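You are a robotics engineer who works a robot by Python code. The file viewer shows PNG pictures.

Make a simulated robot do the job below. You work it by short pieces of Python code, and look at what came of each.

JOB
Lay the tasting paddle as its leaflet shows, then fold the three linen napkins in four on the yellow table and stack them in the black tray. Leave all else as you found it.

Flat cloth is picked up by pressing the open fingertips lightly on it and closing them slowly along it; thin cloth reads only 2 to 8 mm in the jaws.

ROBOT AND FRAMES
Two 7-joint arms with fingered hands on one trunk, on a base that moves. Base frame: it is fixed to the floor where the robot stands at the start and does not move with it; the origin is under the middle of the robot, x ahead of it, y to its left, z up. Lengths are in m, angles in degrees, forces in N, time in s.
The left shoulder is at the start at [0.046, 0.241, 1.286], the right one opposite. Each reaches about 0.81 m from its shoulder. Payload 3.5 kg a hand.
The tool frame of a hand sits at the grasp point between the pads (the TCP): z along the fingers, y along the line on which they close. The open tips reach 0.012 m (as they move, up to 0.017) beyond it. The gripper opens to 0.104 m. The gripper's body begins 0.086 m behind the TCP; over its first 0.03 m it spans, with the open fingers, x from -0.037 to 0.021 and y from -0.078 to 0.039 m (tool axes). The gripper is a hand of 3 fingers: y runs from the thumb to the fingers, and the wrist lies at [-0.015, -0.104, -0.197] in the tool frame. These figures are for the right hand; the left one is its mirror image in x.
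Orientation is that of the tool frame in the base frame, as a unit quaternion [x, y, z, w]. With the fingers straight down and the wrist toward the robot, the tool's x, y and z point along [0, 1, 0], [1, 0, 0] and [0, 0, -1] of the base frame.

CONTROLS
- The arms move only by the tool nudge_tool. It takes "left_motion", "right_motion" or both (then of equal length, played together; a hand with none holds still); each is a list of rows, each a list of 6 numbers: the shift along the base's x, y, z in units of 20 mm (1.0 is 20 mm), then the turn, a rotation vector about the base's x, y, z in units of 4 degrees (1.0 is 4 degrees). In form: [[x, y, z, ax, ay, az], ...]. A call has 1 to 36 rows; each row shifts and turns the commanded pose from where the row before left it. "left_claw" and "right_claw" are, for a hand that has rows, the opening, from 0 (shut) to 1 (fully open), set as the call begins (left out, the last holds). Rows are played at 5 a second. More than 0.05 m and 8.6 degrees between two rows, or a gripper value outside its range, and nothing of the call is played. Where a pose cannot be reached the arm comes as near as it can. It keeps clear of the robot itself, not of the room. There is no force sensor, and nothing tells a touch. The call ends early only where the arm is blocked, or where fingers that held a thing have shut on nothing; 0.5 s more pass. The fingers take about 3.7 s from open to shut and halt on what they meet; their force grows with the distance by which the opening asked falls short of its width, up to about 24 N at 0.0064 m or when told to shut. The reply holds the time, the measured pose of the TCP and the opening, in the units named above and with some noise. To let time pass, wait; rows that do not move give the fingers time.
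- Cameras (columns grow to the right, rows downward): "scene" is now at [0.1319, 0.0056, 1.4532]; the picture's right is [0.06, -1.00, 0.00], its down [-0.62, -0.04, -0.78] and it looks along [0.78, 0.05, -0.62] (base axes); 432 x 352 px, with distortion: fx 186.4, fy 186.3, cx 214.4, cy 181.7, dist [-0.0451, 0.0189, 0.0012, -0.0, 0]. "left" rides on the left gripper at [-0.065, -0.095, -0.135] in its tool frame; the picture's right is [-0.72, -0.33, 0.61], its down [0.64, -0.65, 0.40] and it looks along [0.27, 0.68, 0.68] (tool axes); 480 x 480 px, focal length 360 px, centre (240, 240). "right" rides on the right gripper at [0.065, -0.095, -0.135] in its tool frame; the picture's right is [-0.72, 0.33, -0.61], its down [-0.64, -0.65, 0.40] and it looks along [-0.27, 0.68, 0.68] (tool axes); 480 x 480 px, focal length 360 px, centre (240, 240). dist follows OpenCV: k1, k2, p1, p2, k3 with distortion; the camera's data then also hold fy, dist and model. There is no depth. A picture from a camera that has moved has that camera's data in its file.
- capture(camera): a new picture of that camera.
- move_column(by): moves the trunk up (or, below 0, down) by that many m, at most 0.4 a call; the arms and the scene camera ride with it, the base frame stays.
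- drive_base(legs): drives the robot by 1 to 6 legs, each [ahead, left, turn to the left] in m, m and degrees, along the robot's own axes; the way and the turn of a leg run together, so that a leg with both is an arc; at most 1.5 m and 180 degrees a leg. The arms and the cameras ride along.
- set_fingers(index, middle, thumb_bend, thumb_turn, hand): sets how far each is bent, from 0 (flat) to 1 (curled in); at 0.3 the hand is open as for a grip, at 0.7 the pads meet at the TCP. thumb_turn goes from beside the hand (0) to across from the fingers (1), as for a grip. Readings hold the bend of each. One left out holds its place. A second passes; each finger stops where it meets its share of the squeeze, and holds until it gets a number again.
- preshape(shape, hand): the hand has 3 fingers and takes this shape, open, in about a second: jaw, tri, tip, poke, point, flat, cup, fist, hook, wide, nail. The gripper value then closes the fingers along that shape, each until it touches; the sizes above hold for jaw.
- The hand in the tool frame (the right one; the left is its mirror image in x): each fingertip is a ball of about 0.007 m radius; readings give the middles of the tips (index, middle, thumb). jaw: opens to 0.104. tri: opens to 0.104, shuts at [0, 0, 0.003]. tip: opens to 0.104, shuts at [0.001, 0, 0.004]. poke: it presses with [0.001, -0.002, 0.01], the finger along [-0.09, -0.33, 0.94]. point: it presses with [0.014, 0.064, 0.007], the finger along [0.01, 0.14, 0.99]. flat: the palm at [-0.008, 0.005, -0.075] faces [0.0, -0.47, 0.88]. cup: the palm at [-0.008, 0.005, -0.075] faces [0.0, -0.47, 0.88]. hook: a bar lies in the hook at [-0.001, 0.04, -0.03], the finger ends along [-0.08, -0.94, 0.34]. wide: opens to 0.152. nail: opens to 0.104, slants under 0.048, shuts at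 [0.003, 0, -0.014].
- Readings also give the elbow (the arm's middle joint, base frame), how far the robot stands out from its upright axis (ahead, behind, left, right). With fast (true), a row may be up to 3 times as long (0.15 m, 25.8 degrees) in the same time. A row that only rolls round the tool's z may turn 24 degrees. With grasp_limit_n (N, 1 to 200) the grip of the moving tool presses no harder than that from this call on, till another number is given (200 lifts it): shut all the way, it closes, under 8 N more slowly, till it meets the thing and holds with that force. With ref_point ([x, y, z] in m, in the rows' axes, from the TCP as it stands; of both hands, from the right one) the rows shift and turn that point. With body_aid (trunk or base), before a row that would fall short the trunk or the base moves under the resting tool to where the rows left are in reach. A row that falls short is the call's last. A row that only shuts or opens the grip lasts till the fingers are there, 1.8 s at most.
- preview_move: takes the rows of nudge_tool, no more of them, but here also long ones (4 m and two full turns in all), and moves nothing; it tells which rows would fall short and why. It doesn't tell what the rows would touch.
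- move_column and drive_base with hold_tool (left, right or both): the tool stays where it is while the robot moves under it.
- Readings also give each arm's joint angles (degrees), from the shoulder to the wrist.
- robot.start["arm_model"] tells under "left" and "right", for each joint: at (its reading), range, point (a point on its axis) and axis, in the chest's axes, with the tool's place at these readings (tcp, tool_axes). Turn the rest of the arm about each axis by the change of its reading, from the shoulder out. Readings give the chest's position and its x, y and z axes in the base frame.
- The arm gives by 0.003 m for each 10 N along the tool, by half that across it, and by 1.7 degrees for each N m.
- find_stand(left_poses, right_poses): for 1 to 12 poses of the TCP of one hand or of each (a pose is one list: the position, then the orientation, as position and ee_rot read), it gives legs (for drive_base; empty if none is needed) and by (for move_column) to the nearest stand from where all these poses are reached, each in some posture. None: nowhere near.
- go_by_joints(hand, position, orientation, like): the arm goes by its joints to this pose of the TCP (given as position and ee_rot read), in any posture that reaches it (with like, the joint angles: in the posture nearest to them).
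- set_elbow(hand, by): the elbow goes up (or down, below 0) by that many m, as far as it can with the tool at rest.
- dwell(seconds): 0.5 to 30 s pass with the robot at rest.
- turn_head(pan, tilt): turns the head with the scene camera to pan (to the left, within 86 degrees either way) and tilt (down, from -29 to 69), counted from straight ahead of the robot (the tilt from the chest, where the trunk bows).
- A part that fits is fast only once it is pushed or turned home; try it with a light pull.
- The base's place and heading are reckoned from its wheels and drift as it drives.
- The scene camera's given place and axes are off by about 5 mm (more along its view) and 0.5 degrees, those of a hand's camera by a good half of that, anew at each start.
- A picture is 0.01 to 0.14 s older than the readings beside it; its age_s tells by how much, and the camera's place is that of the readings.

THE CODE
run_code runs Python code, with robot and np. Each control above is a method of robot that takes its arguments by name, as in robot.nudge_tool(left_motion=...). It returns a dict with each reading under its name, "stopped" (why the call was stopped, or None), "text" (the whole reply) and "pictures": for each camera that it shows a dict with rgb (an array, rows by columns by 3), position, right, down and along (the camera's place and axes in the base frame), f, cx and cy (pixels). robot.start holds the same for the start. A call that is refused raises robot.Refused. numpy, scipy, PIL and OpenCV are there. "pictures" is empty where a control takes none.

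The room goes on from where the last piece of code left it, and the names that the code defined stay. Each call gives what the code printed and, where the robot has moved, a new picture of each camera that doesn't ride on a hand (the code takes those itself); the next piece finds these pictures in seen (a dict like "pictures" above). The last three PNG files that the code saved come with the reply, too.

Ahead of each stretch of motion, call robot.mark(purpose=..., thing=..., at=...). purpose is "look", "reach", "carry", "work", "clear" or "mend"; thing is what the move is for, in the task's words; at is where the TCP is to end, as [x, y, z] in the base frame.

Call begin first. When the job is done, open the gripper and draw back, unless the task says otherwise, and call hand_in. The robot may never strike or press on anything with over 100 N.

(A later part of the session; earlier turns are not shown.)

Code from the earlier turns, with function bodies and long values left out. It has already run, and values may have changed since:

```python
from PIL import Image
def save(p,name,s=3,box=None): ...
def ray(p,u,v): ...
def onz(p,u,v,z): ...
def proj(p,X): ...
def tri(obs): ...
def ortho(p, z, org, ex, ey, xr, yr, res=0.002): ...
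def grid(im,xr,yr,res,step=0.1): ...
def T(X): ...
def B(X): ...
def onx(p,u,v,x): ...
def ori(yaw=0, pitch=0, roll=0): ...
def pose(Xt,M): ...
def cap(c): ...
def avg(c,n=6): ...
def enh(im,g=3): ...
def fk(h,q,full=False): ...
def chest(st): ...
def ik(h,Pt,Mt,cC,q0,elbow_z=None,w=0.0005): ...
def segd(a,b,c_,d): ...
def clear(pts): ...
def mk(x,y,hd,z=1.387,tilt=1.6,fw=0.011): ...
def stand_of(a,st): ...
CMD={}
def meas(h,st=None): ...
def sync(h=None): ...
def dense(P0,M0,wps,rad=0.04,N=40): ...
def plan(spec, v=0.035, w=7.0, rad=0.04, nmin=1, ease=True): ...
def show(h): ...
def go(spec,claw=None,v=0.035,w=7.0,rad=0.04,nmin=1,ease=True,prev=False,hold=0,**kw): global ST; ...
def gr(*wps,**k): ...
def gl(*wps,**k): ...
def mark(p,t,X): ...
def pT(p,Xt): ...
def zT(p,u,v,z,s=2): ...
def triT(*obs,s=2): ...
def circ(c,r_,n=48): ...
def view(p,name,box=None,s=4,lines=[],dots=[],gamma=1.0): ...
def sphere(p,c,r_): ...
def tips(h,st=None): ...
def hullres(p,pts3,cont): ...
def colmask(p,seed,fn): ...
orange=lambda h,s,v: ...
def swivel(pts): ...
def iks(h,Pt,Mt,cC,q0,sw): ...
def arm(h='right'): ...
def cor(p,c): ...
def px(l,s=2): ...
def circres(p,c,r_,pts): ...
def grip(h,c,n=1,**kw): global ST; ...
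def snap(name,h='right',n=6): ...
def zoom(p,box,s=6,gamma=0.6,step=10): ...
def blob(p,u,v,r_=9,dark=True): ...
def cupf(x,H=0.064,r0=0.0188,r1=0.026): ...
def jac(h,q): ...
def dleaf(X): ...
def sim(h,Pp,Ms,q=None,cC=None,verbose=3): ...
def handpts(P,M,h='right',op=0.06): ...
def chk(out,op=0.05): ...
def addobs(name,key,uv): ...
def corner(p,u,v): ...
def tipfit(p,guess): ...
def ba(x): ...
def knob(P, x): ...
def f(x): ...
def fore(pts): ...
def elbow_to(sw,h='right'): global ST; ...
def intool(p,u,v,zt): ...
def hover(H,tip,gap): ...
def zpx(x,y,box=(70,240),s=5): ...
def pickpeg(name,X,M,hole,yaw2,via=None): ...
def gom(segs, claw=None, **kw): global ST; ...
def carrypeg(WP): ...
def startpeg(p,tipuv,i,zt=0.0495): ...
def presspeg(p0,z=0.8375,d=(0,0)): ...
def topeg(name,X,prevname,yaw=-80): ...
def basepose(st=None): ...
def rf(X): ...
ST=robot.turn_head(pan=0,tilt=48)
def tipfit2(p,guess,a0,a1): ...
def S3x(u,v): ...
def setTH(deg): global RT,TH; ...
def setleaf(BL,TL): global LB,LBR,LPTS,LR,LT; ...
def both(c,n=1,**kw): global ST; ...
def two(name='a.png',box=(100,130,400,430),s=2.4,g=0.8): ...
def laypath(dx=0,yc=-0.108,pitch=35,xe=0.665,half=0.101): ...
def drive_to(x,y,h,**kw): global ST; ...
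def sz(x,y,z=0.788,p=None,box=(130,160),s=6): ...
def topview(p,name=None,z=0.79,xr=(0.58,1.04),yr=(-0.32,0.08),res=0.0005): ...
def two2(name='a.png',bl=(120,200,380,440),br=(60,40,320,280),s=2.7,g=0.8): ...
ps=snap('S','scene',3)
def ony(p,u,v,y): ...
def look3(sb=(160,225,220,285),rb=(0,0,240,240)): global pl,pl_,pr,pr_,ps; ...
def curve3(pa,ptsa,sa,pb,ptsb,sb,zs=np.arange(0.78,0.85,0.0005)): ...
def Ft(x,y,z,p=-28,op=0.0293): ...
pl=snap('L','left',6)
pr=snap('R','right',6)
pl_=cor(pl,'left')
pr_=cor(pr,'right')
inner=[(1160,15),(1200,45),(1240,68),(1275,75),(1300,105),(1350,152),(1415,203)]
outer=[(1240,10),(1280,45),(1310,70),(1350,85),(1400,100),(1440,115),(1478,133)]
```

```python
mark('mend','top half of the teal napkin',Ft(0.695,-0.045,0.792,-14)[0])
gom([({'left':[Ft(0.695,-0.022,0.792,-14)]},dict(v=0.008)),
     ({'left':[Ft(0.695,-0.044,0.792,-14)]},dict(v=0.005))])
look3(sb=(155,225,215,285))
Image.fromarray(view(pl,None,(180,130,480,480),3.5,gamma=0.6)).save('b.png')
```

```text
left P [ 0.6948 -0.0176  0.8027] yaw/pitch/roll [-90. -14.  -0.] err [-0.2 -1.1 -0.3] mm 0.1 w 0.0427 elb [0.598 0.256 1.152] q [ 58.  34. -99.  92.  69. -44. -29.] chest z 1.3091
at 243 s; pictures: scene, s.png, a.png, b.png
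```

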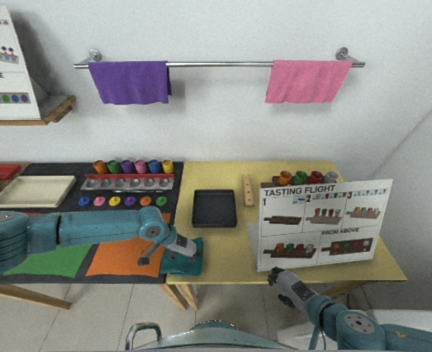

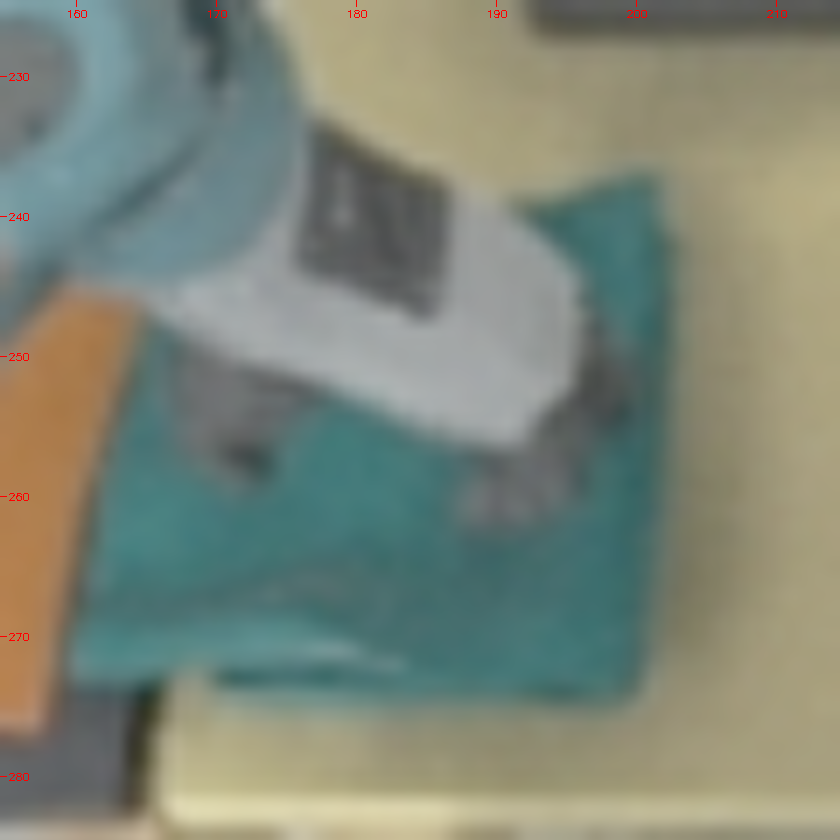

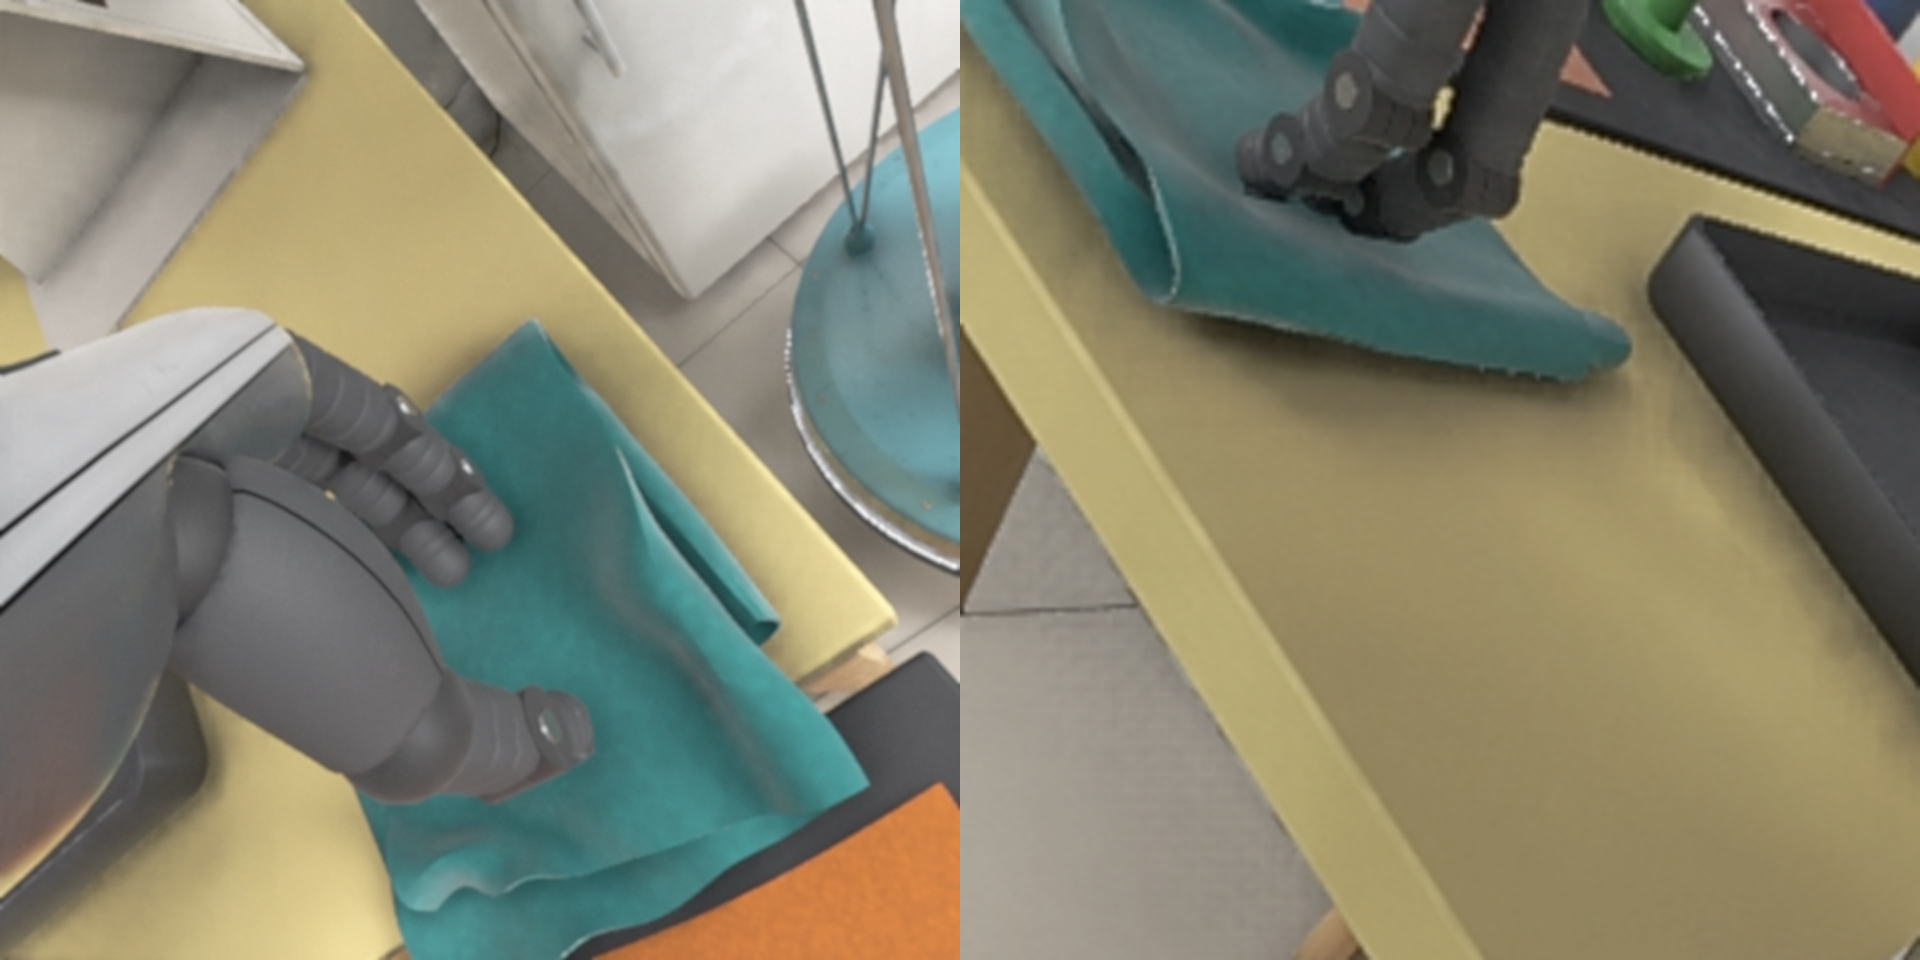

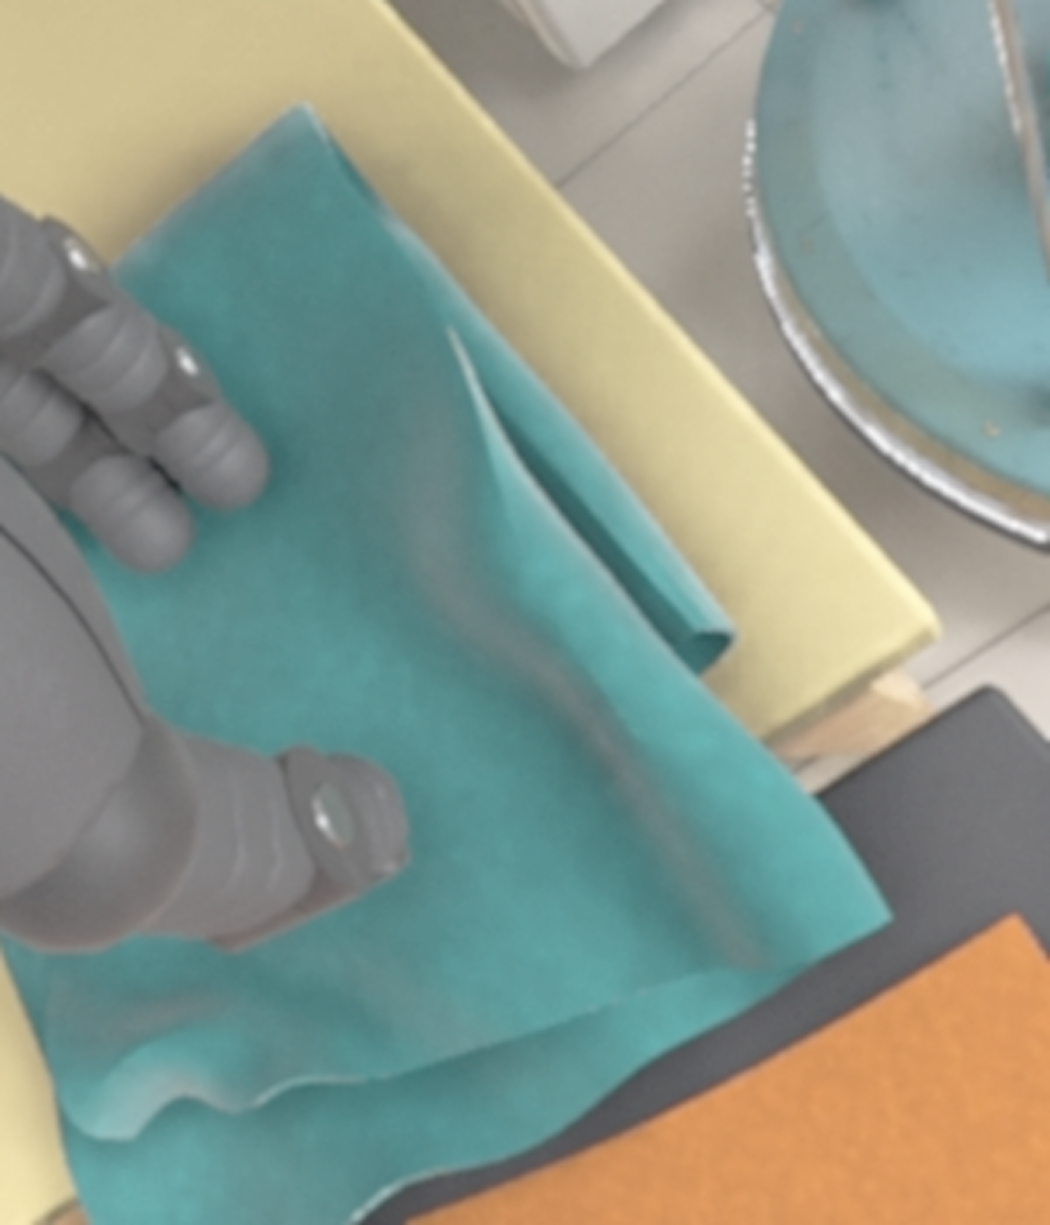

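```python
mark('mend','top half of the teal napkin',Ft(0.695,-0.060,0.7895,-14)[0])
gom([({'left':[Ft(0.695,-0.042,0.7895,-14)]},dict(v=0.002,ease=False)),
     ({'left':[Ft(0.695,-0.060,0.7895,-14)]},dict(v=0.004))])
print(ST['left_fingertips'],ST['left_bend'])
look3(sb=(155,225,215,285))
```

```text
left P [ 0.6947 -0.0336  0.8005] yaw/pitch/roll [-90.  -13.8  -0. ] err [-0.3 -1.1  0. ] mm 0.2 w 0.0427 elb [0.602 0.244 1.147] q [ 58.  31. -99.  91.  68. -44. -27.] chest z 1.3091
[[-0.006, 0.029, 0.0039], [0.0113, 0.0295, 0.0042], [-0.0001, -0.03, 0.0029]] [0.53, 0.53, 0.55, 1.0]
at 245 s; pictures: scene, s.png, a.png
```

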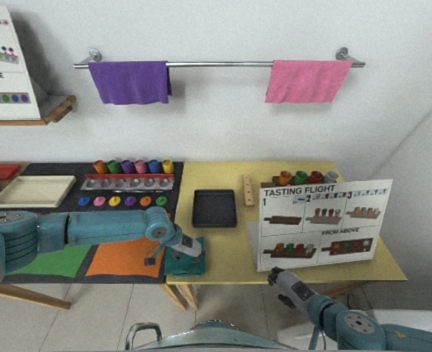

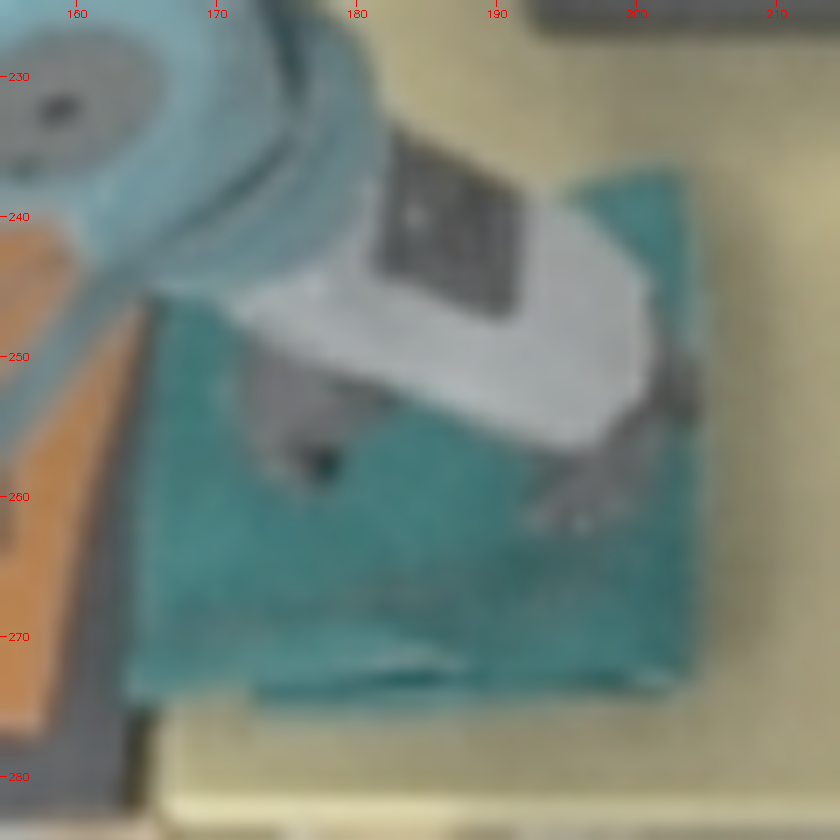

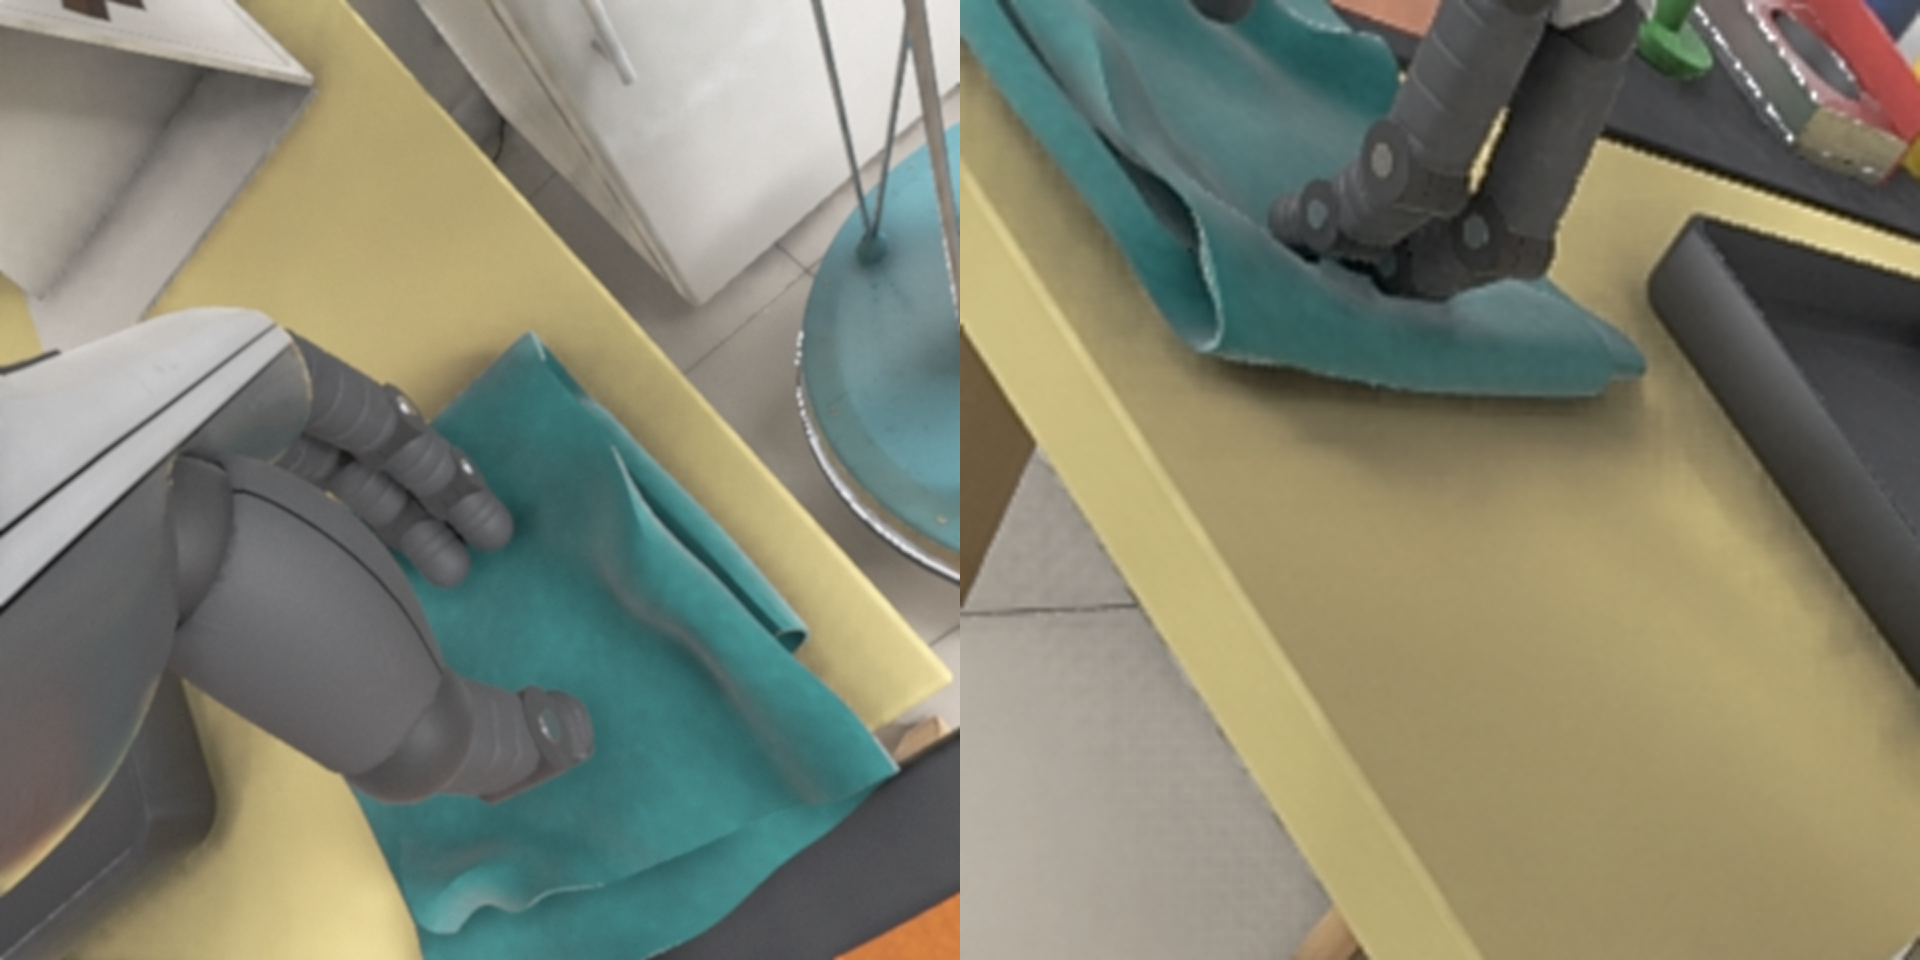

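```python
def corners(p,pts,z=0.787):
    for nm,(u,v) in pts.items(): print(nm,zT(p,u,v,z).round(4))
corners(pl_,dict(top_f=(897,770),bot_f=(806,636),spine=(530,333)),0.79)
mark('mend','top half of the teal napkin',Ft(0.695,-0.105,0.7897,-14)[0])
gl(Ft(0.695,-0.105,0.7897,-14),v=0.006)
look3(sb=(165,225,225,285))
```

```text
top_f [0.6463 0.0353 0.79  ]
bot_f [0.6436 0.0074 0.79  ]
spine [ 0.6491 -0.0976  0.79  ]
left P [ 0.6942 -0.0784  0.8004] yaw/pitch/roll [-90. -14.  -0.] err [-0.8 -0.8 -0.3] mm 0.1 w 0.0427 elb [0.612 0.209 1.137] q [ 58.  24. -98.  88.  65. -46. -22.] chest z 1.3091
at 247 s; pictures: scene, s.png, a.png
```

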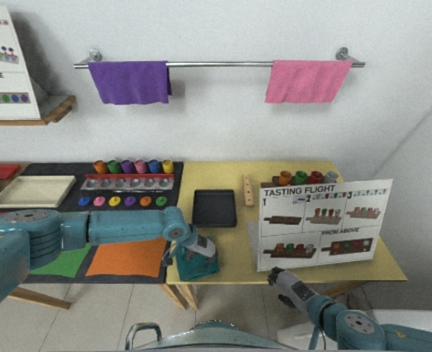

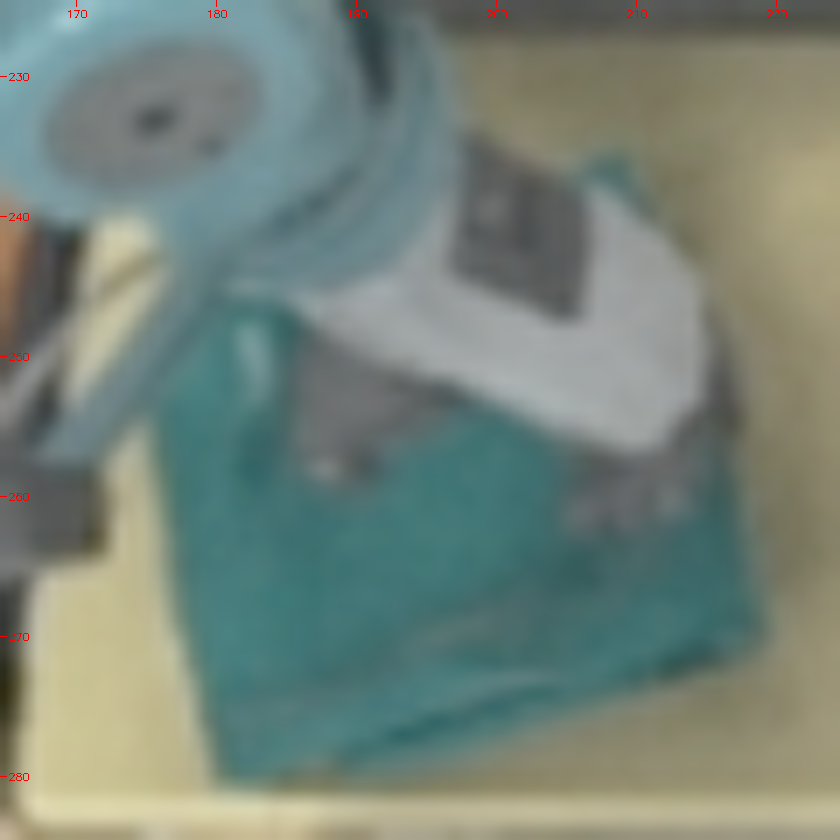

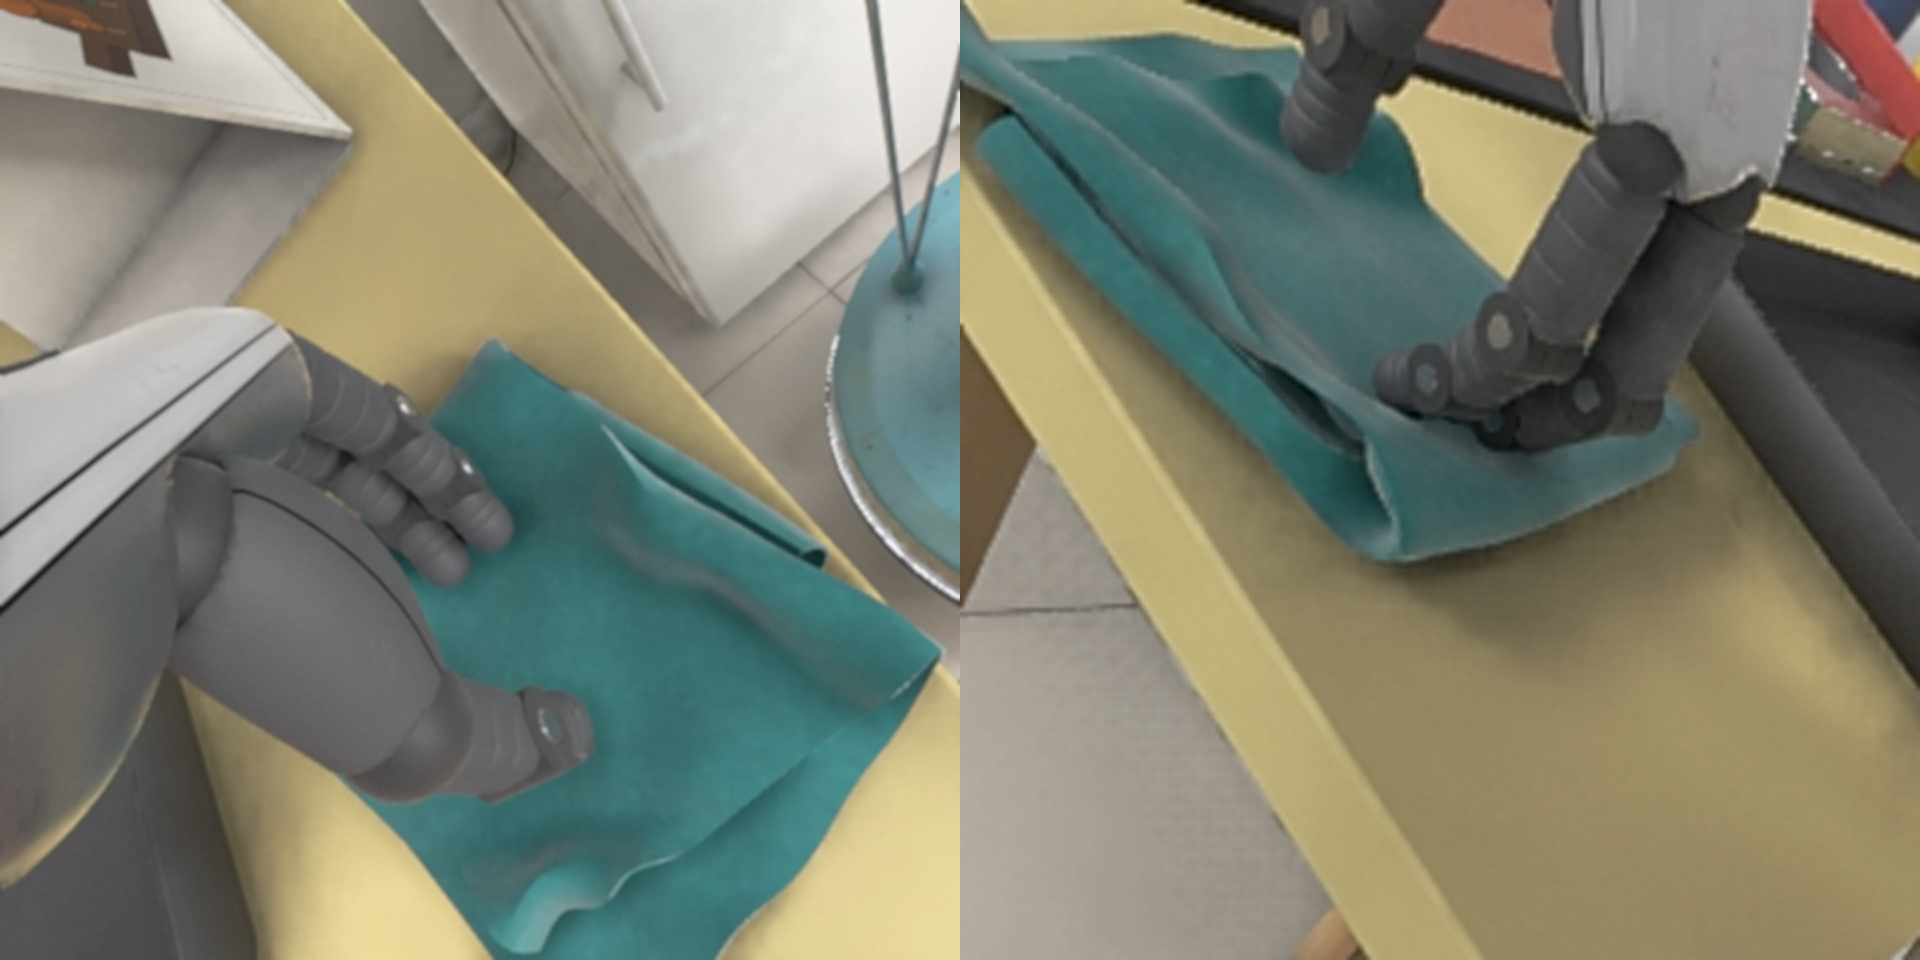

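```python
corners(pl_,dict(top_f=(941,655),bot_f=(825,558),spine=(495,342)),0.792)
corners(pl_,dict(L3a=(880,755),L3b=(790,885),L3c=(720,955),L4a=(840,735),L4b=(680,850)),0.785)
corners(pl_,dict(L4c=(615,892),L4d=(535,950)),0.797)
for nm,(u,v,z) in dict(spineF=(1385-960,560,0.79),spineB=(1698-960,432,0.792),botf=(980-960,145,0.787),L3back=(1300-960,48,0.784),L3m=(1140-960,36,0.786)).items(): print(nm,zT(pr_,u,v,z,4).round(4))
topview(ps,'t.png',z=0.787,xr=(0.58,0.85),yr=(-0.25,0.08),res=0.0003)
Image.fromarray(view(pr,None,None,2.2,gamma=0.8)).save('a.png')
print(ST['right_bend'],ST['right_fingertips'])
```

```text
top_f [ 0.6261 -0.0214  0.792 ]
bot_f [ 0.6299 -0.0473  0.792 ]
spine [ 0.6574 -0.1471  0.792 ]
L3a [ 0.6469 -0.013   0.785 ]
L3b [ 0.6765 -0.0024  0.785 ]
L3c [0.697  0.0017 0.785 ]
L4a [ 0.6505 -0.0195  0.785 ]
L4b [ 0.6925 -0.0176  0.785 ]
L4c [ 0.705  -0.0175  0.797 ]
L4d [ 0.7281 -0.0164  0.797 ]
spineF [ 0.6524 -0.1521  0.79  ]
spineB [ 0.7856 -0.1128  0.792 ]
botf [ 0.6264 -0.0494  0.787 ]
L3back [0.7427 0.02   0.784 ]
L3m [0.687  0.0013 0.786 ]
[0.61, 0.61, 0.6, 1.0] [[0.0057, 0.0188, 0.0034], [-0.0115, 0.0192, 0.0038], [-0.0002, -0.0201, 0.0028]]
at 247 s; pictures: t.png, a.png
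```

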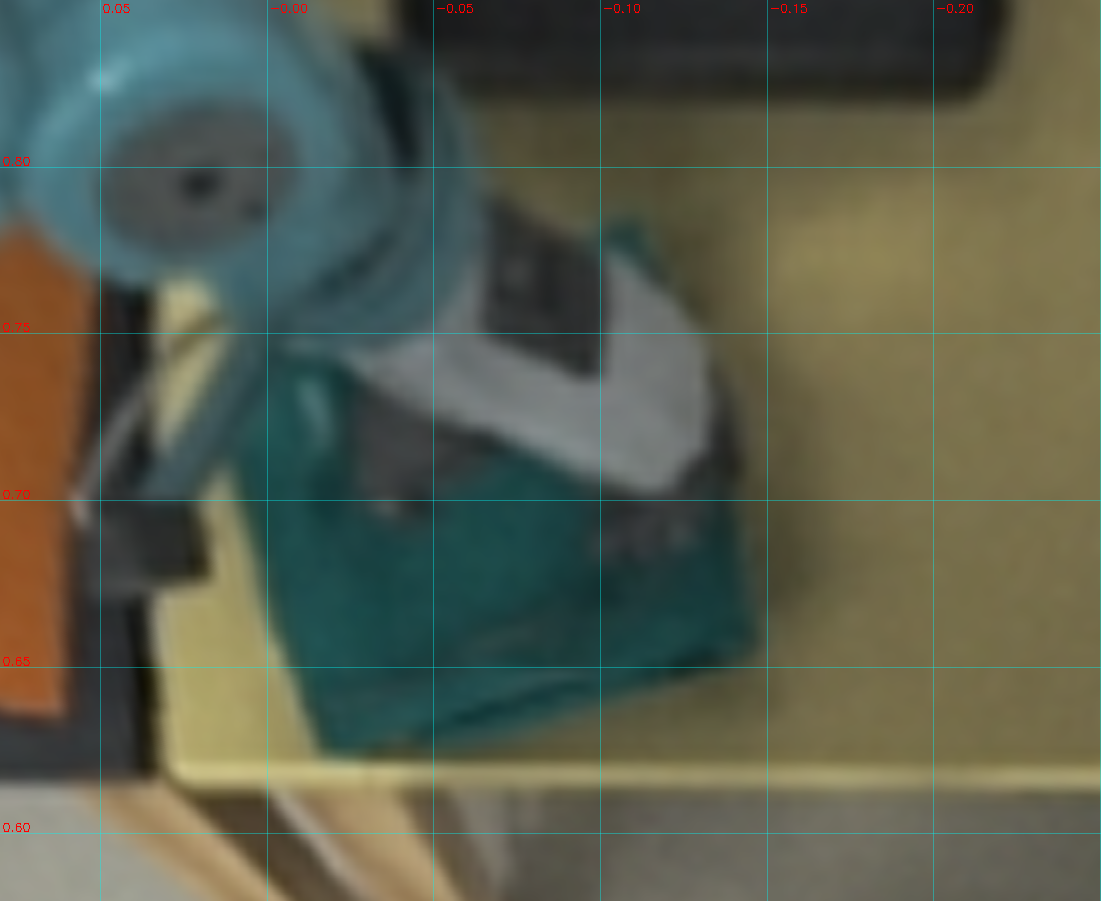

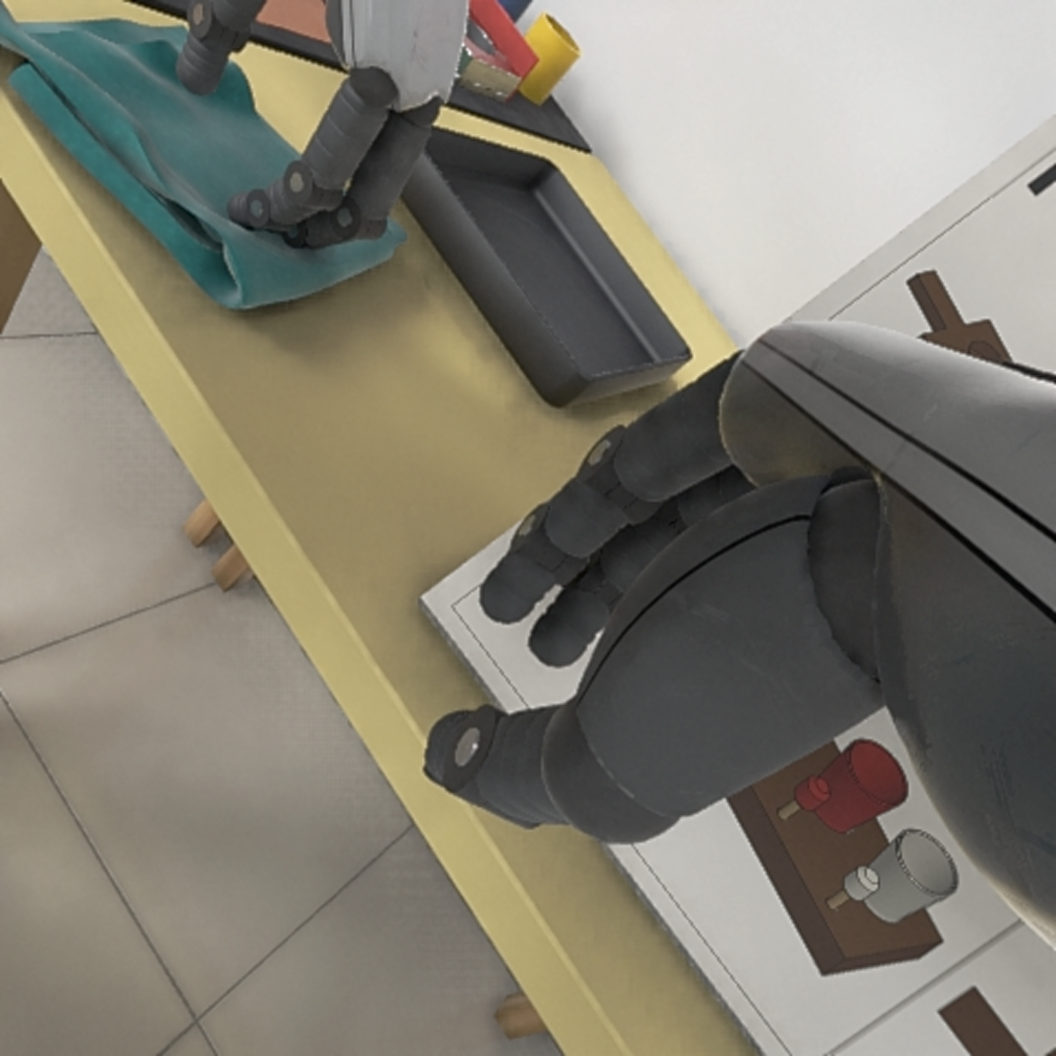

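```python
def trunkd(P,M,h):
    b0,_=basepose();pts=handpts(P,M,h,0.03);d=np.linalg.norm(pts[:,:2]-b0[:2],axis=1);cam=P+M@np.array([0.065 if h=='right' else -0.065,-0.095,-0.135])
    return d.min().round(3),np.linalg.norm(cam[:2]-b0[:2]).round(3),cam.round(3)
for yw,pt in ((35,35),(45,40),(55,40),(50,30)):
    M=ori(yw,pt);o=plan({'right':[((0.615,-0.20,0.83),M),((0.6635,-0.158,0.792),M)]},v=0.03)
    print(yw,pt,trunkd(np.array([0.615,-0.20,0.83]),M,'right'),trunkd(np.array([0.6635,-0.158,0.792]),M,'right'));sim('right',o['right'][1],o['right'][2],verbose=4)
es=np.array([-0.284,0.959,0]);ew=np.array([0.959,0.284,0]);up=np.array([0,0,1.])
S0=np.array([0.7125,-0.130,0.79])
Ms=[ori(-73.5,0)]*5
Pp=[S0+0.10*(np.cos(a)*es+np.sin(a)*up) for a in np.radians([0,45,90,120,140])]
sim('left',Pp,Ms,verbose=1);
```

```text
35 35 (np.float64(0.142), np.float64(0.157), array([ 0.451, -0.236,  0.886])) (np.float64(0.16), np.float64(0.175), array([ 0.499, -0.194,  0.848]))
0 [ 0.585 -0.31   0.86 ] [  8.  64. -75. 133. -30. -49.  77.] err 0.000 sw 91 elb [ 0.4  -0.63  1.15] leaf: fore 0.295 hand 0.099 cam 0.274
4 [ 0.611 -0.218  0.834] [  1.  47. -71. 113. -71. -36.  99.] err 0.000 sw 56 elb [ 0.38 -0.57  1.08] leaf: fore 0.251 hand 0.086 cam 0.236
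8 [ 0.664 -0.158  0.792] [  8.  31. -71.  93. -82. -30. 109.] err 0.000 sw 42 elb [ 0.41 -0.5   1.04] leaf: fore 0.180 hand 0.097 cam 0.187
45 40 (np.float64(0.169), np.float64(0.184), array([ 0.456, -0.267,  0.872])) (np.float64(0.178), np.float64(0.194), array([ 0.505, -0.225,  0.834]))
0 [ 0.585 -0.31   0.86 ] [  8.  64. -75. 133. -30. -49.  77.] err 0.000 sw 91 elb [ 0.4  -0.63  1.15] leaf: fore 0.295 hand 0.099 cam 0.274
4 [ 0.605 -0.236  0.84 ] [  1.  52. -69. 115. -73. -28. 102.] err 0.000 sw 76 elb [ 0.38 -0.59  1.1 ] leaf: fore 0.250 hand 0.082 cam 0.240
8 [ 0.657 -0.164  0.797] [  11.   35.  -74.   90. -110.  -26.  137.] err 0.000 sw 58 elb [ 0.42 -0.52  1.05] leaf: fore 0.163 hand 0.084 cam 0.171
9 [ 0.664 -0.158  0.792] [  12.   34.  -74.   87. -111.  -26.  139.] err 0.000 sw 58 elb [ 0.43 -0.51  1.05] leaf: fore 0.155 hand 0.083 cam 0.165
55 40 (np.float64(0.2), np.float64(0.213), array([ 0.47 , -0.293,  0.872])) (np.float64(0.205), np.float64(0.22), array([ 0.519, -0.251,  0.834]))
0 [ 0.585 -0.31   0.86 ] [  8.  64. -75. 133. -30. -49.  77.] err 0.000 sw 91 elb [ 0.4  -0.63  1.15] leaf: fore 0.295 hand 0.099 cam 0.274
4 [ 0.602 -0.248  0.843] [  2.  56. -68. 117. -65. -23.  98.] err 0.000 sw 86 elb [ 0.38 -0.6   1.12] leaf: fore 0.248 hand 0.080 cam 0.244
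8 [ 0.64  -0.178  0.81 ] [  15.   42.  -78.   93. -127.  -23.  156.] err 0.000 sw 76 elb [ 0.44 -0.55  1.07] leaf: fore 0.161 hand 0.081 cam 0.172
10 [ 0.664 -0.158  0.792] [  20.   36.  -80.   84. -129.  -24.  160.] err 0.000 sw 72 elb [ 0.46 -0.52  1.06] leaf: fore 0.131 hand 0.069 cam 0.146
50 30 (np.float64(0.183), np.float64(0.197), array([ 0.469, -0.273,  0.899])) (np.float64(0.192), np.float64(0.208), array([ 0.517, -0.231,  0.861]))
0 [ 0.585 -0.31   0.86 ] [  8.  64. -75. 133. -30. -49.  77.] err 0.000 sw 91 elb [ 0.4  -0.63  1.15] leaf: fore 0.295 hand 0.099 cam 0.274
4 [ 0.606 -0.233  0.839] [  8.  54. -73. 118. -51. -27.  84.] err 0.000 sw 77 elb [ 0.4  -0.6   1.11] leaf: fore 0.244 hand 0.082 cam 0.239
8 [ 0.657 -0.163  0.797] [  9.  36. -65.  96. -69.  -9.  94.] err 0.000 sw 54 elb [ 0.42 -0.52  1.05] leaf: fore 0.160 hand 0.084 cam 0.169
9 [ 0.664 -0.158  0.792] [  9.  34. -65.  94. -70.  -8.  95.] err 0.000 sw 52 elb [ 0.42 -0.52  1.05] leaf: fore 0.153 hand 0.082 cam 0.163
0 [ 0.684 -0.034  0.79 ] [ 48.  40. -94.  96.  57. -27. -12.] err 0.000 sw -87 elb [0.56 0.28 1.13] leaf: fore 0.355 hand 0.245 cam 0.338
1 [ 0.692 -0.062  0.861] [ 53.  41. -89. 107.  54. -38.  -4.] err 0.000 sw -81 elb [0.57 0.29 1.15] leaf: fore 0.336 hand 0.213 cam 0.323
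2 [ 0.712 -0.13   0.89 ] [ 56.  29. -87. 102.  53. -45.   2.] err 0.000 sw -74 elb [0.6  0.23 1.14] leaf: fore 0.273 hand 0.143 cam 0.265
3 [ 0.727 -0.178  0.877] [ 56.  19. -87.  92.  53. -45.   2.] err 0.000 sw -71 elb [0.62 0.18 1.13] leaf: fore 0.222 hand 0.096 cam 0.215
4 [ 0.734 -0.203  0.854] [ 55.  13. -88.  83.  54. -42.  -1.] err 0.000 sw -69 elb [0.62 0.15 1.12] leaf: fore 0.191 hand 0.077 cam 0.184
at 247 s; pictures: none, as the robot has not moved
```

```python
mark('mend','fold line of the teal napkin',(0.612,-0.215,0.825))
ST=robot.preshape(shape='poke',hand='right');print(ST['right_fingertips'],ST['right_bend'])
E3=np.array([0.680,-0.001,0]);Pp0=E3-0.014*es+up*0.7912;Mp=ori(-73.5,3);Mr=ori(55,33)
mark('mend','top half of the teal napkin',Pp0+up*0.02)
go({'left':[(CMD['left'][0]+up*0.03,ori(-88,-12)),(Pp0+up*0.035,Mp),(Pp0+up*0.02,Mp)],
    'right':[((0.590,-0.285,0.855),ori(33,16)),((0.606,-0.235,0.835),ori(50,29)),((0.612,-0.215,0.825),Mr)]},claw={'left':0.32,'right':None},v=0.018,rad=0.015)
look3(sb=(165,225,225,285),rb=(0,0,480,480))
```

```text
[[0.0023, 0.0041, 0.0041], [-0.0096, -0.0024, -0.0454], [0.0106, 0.0019, -0.0389]] [0.7, 0.91, 1.0, 0.93]
left P [ 0.6838 -0.0151  0.8101] yaw/pitch/roll [-73.5   3.2   0.1] err [-0.1 -0.7 -1.1] mm 0.3 w 0.034 elb [0.546 0.308 1.146] q [ 49.  46. -94. 100.  63. -23. -18.] chest z 1.3093
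right P [ 0.6112 -0.2143  0.8246] yaw/pitch/roll [54.7 32.9 -0.1] err [-0.8  0.7 -0.4] mm 0.3 w 0.0 elb [ 0.411 -0.586  1.098] q [  10.   51.  -73.  106. -109.  -15.  137.] chest z 1.3093
at 251 s; pictures: scene, s.png, a.png
```

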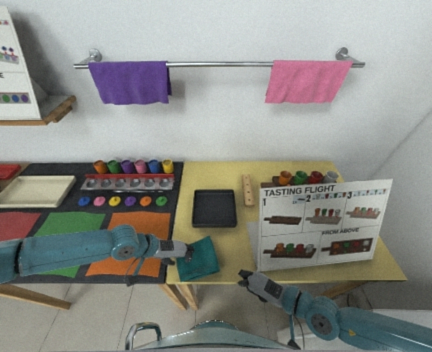

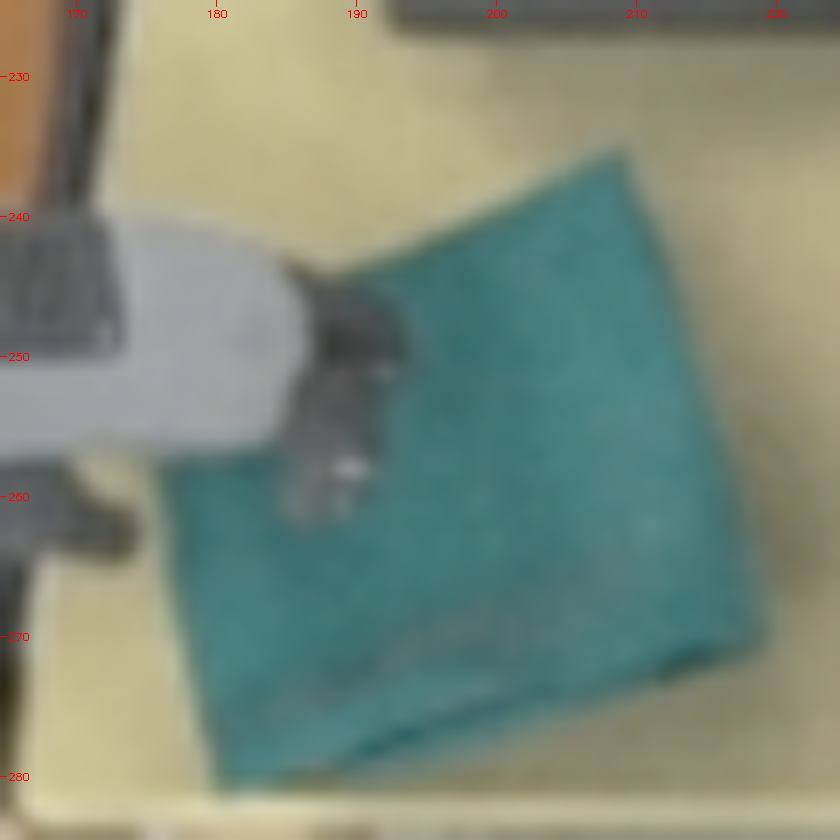

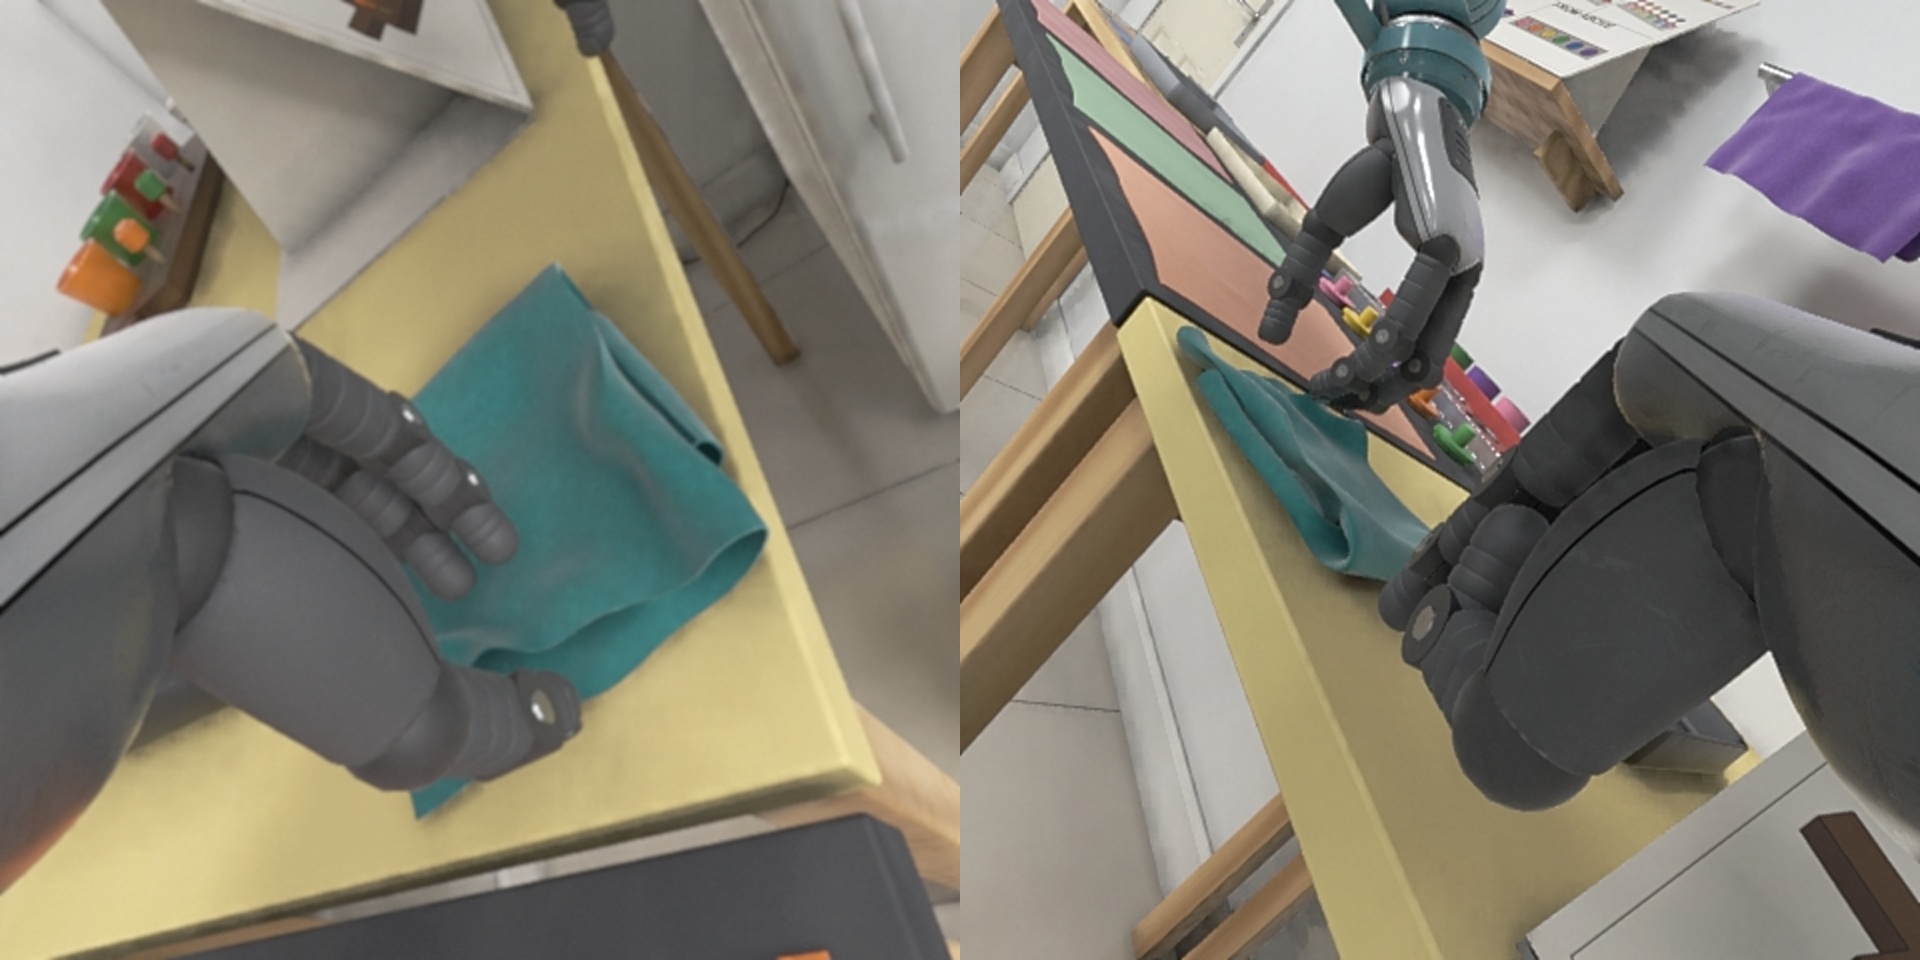

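```python
pl=snap('L','left',5);pl_=cor(pl,'left')
tips=np.array(ST['left_fingertips']);print(tips)
tp=Pp0+tips@Mp.T;tp[:,2]=0.783
Image.fromarray(view(pl_,None,(180,110,440,440),3.5,dots=[tp],gamma=0.7)).save('a.png')
Image.fromarray(view(pl_,None,(10,40,130,170),8,gamma=0.8)).save('b.png')
corners(pl_,dict(L3a=(590,700),L3b=(640,665),L3c=(415,818),L3d=(470,782),tube=(767,535),bot=(722,455)),0.784)
corners(pl_,dict(L4a=(550,652),L4b=(620,608)),0.79)
```

```text
[[-0.0053  0.0228  0.004 ]
 [ 0.0107  0.0237  0.0042]
 [ 0.0005 -0.0252  0.0032]]
L3a [0.6786 0.0009 0.784 ]
L3b [ 0.6635 -0.0032  0.784 ]
L3c [0.7382 0.0157 0.784 ]
L3d [0.7182 0.011  0.784 ]
tube [ 0.6252 -0.0222  0.784 ]
bot [ 0.6285 -0.0484  0.784 ]
L4a [ 0.6843 -0.012   0.79  ]
L4b [ 0.6626 -0.016   0.79  ]
at 251 s; pictures: a.png, b.png
```

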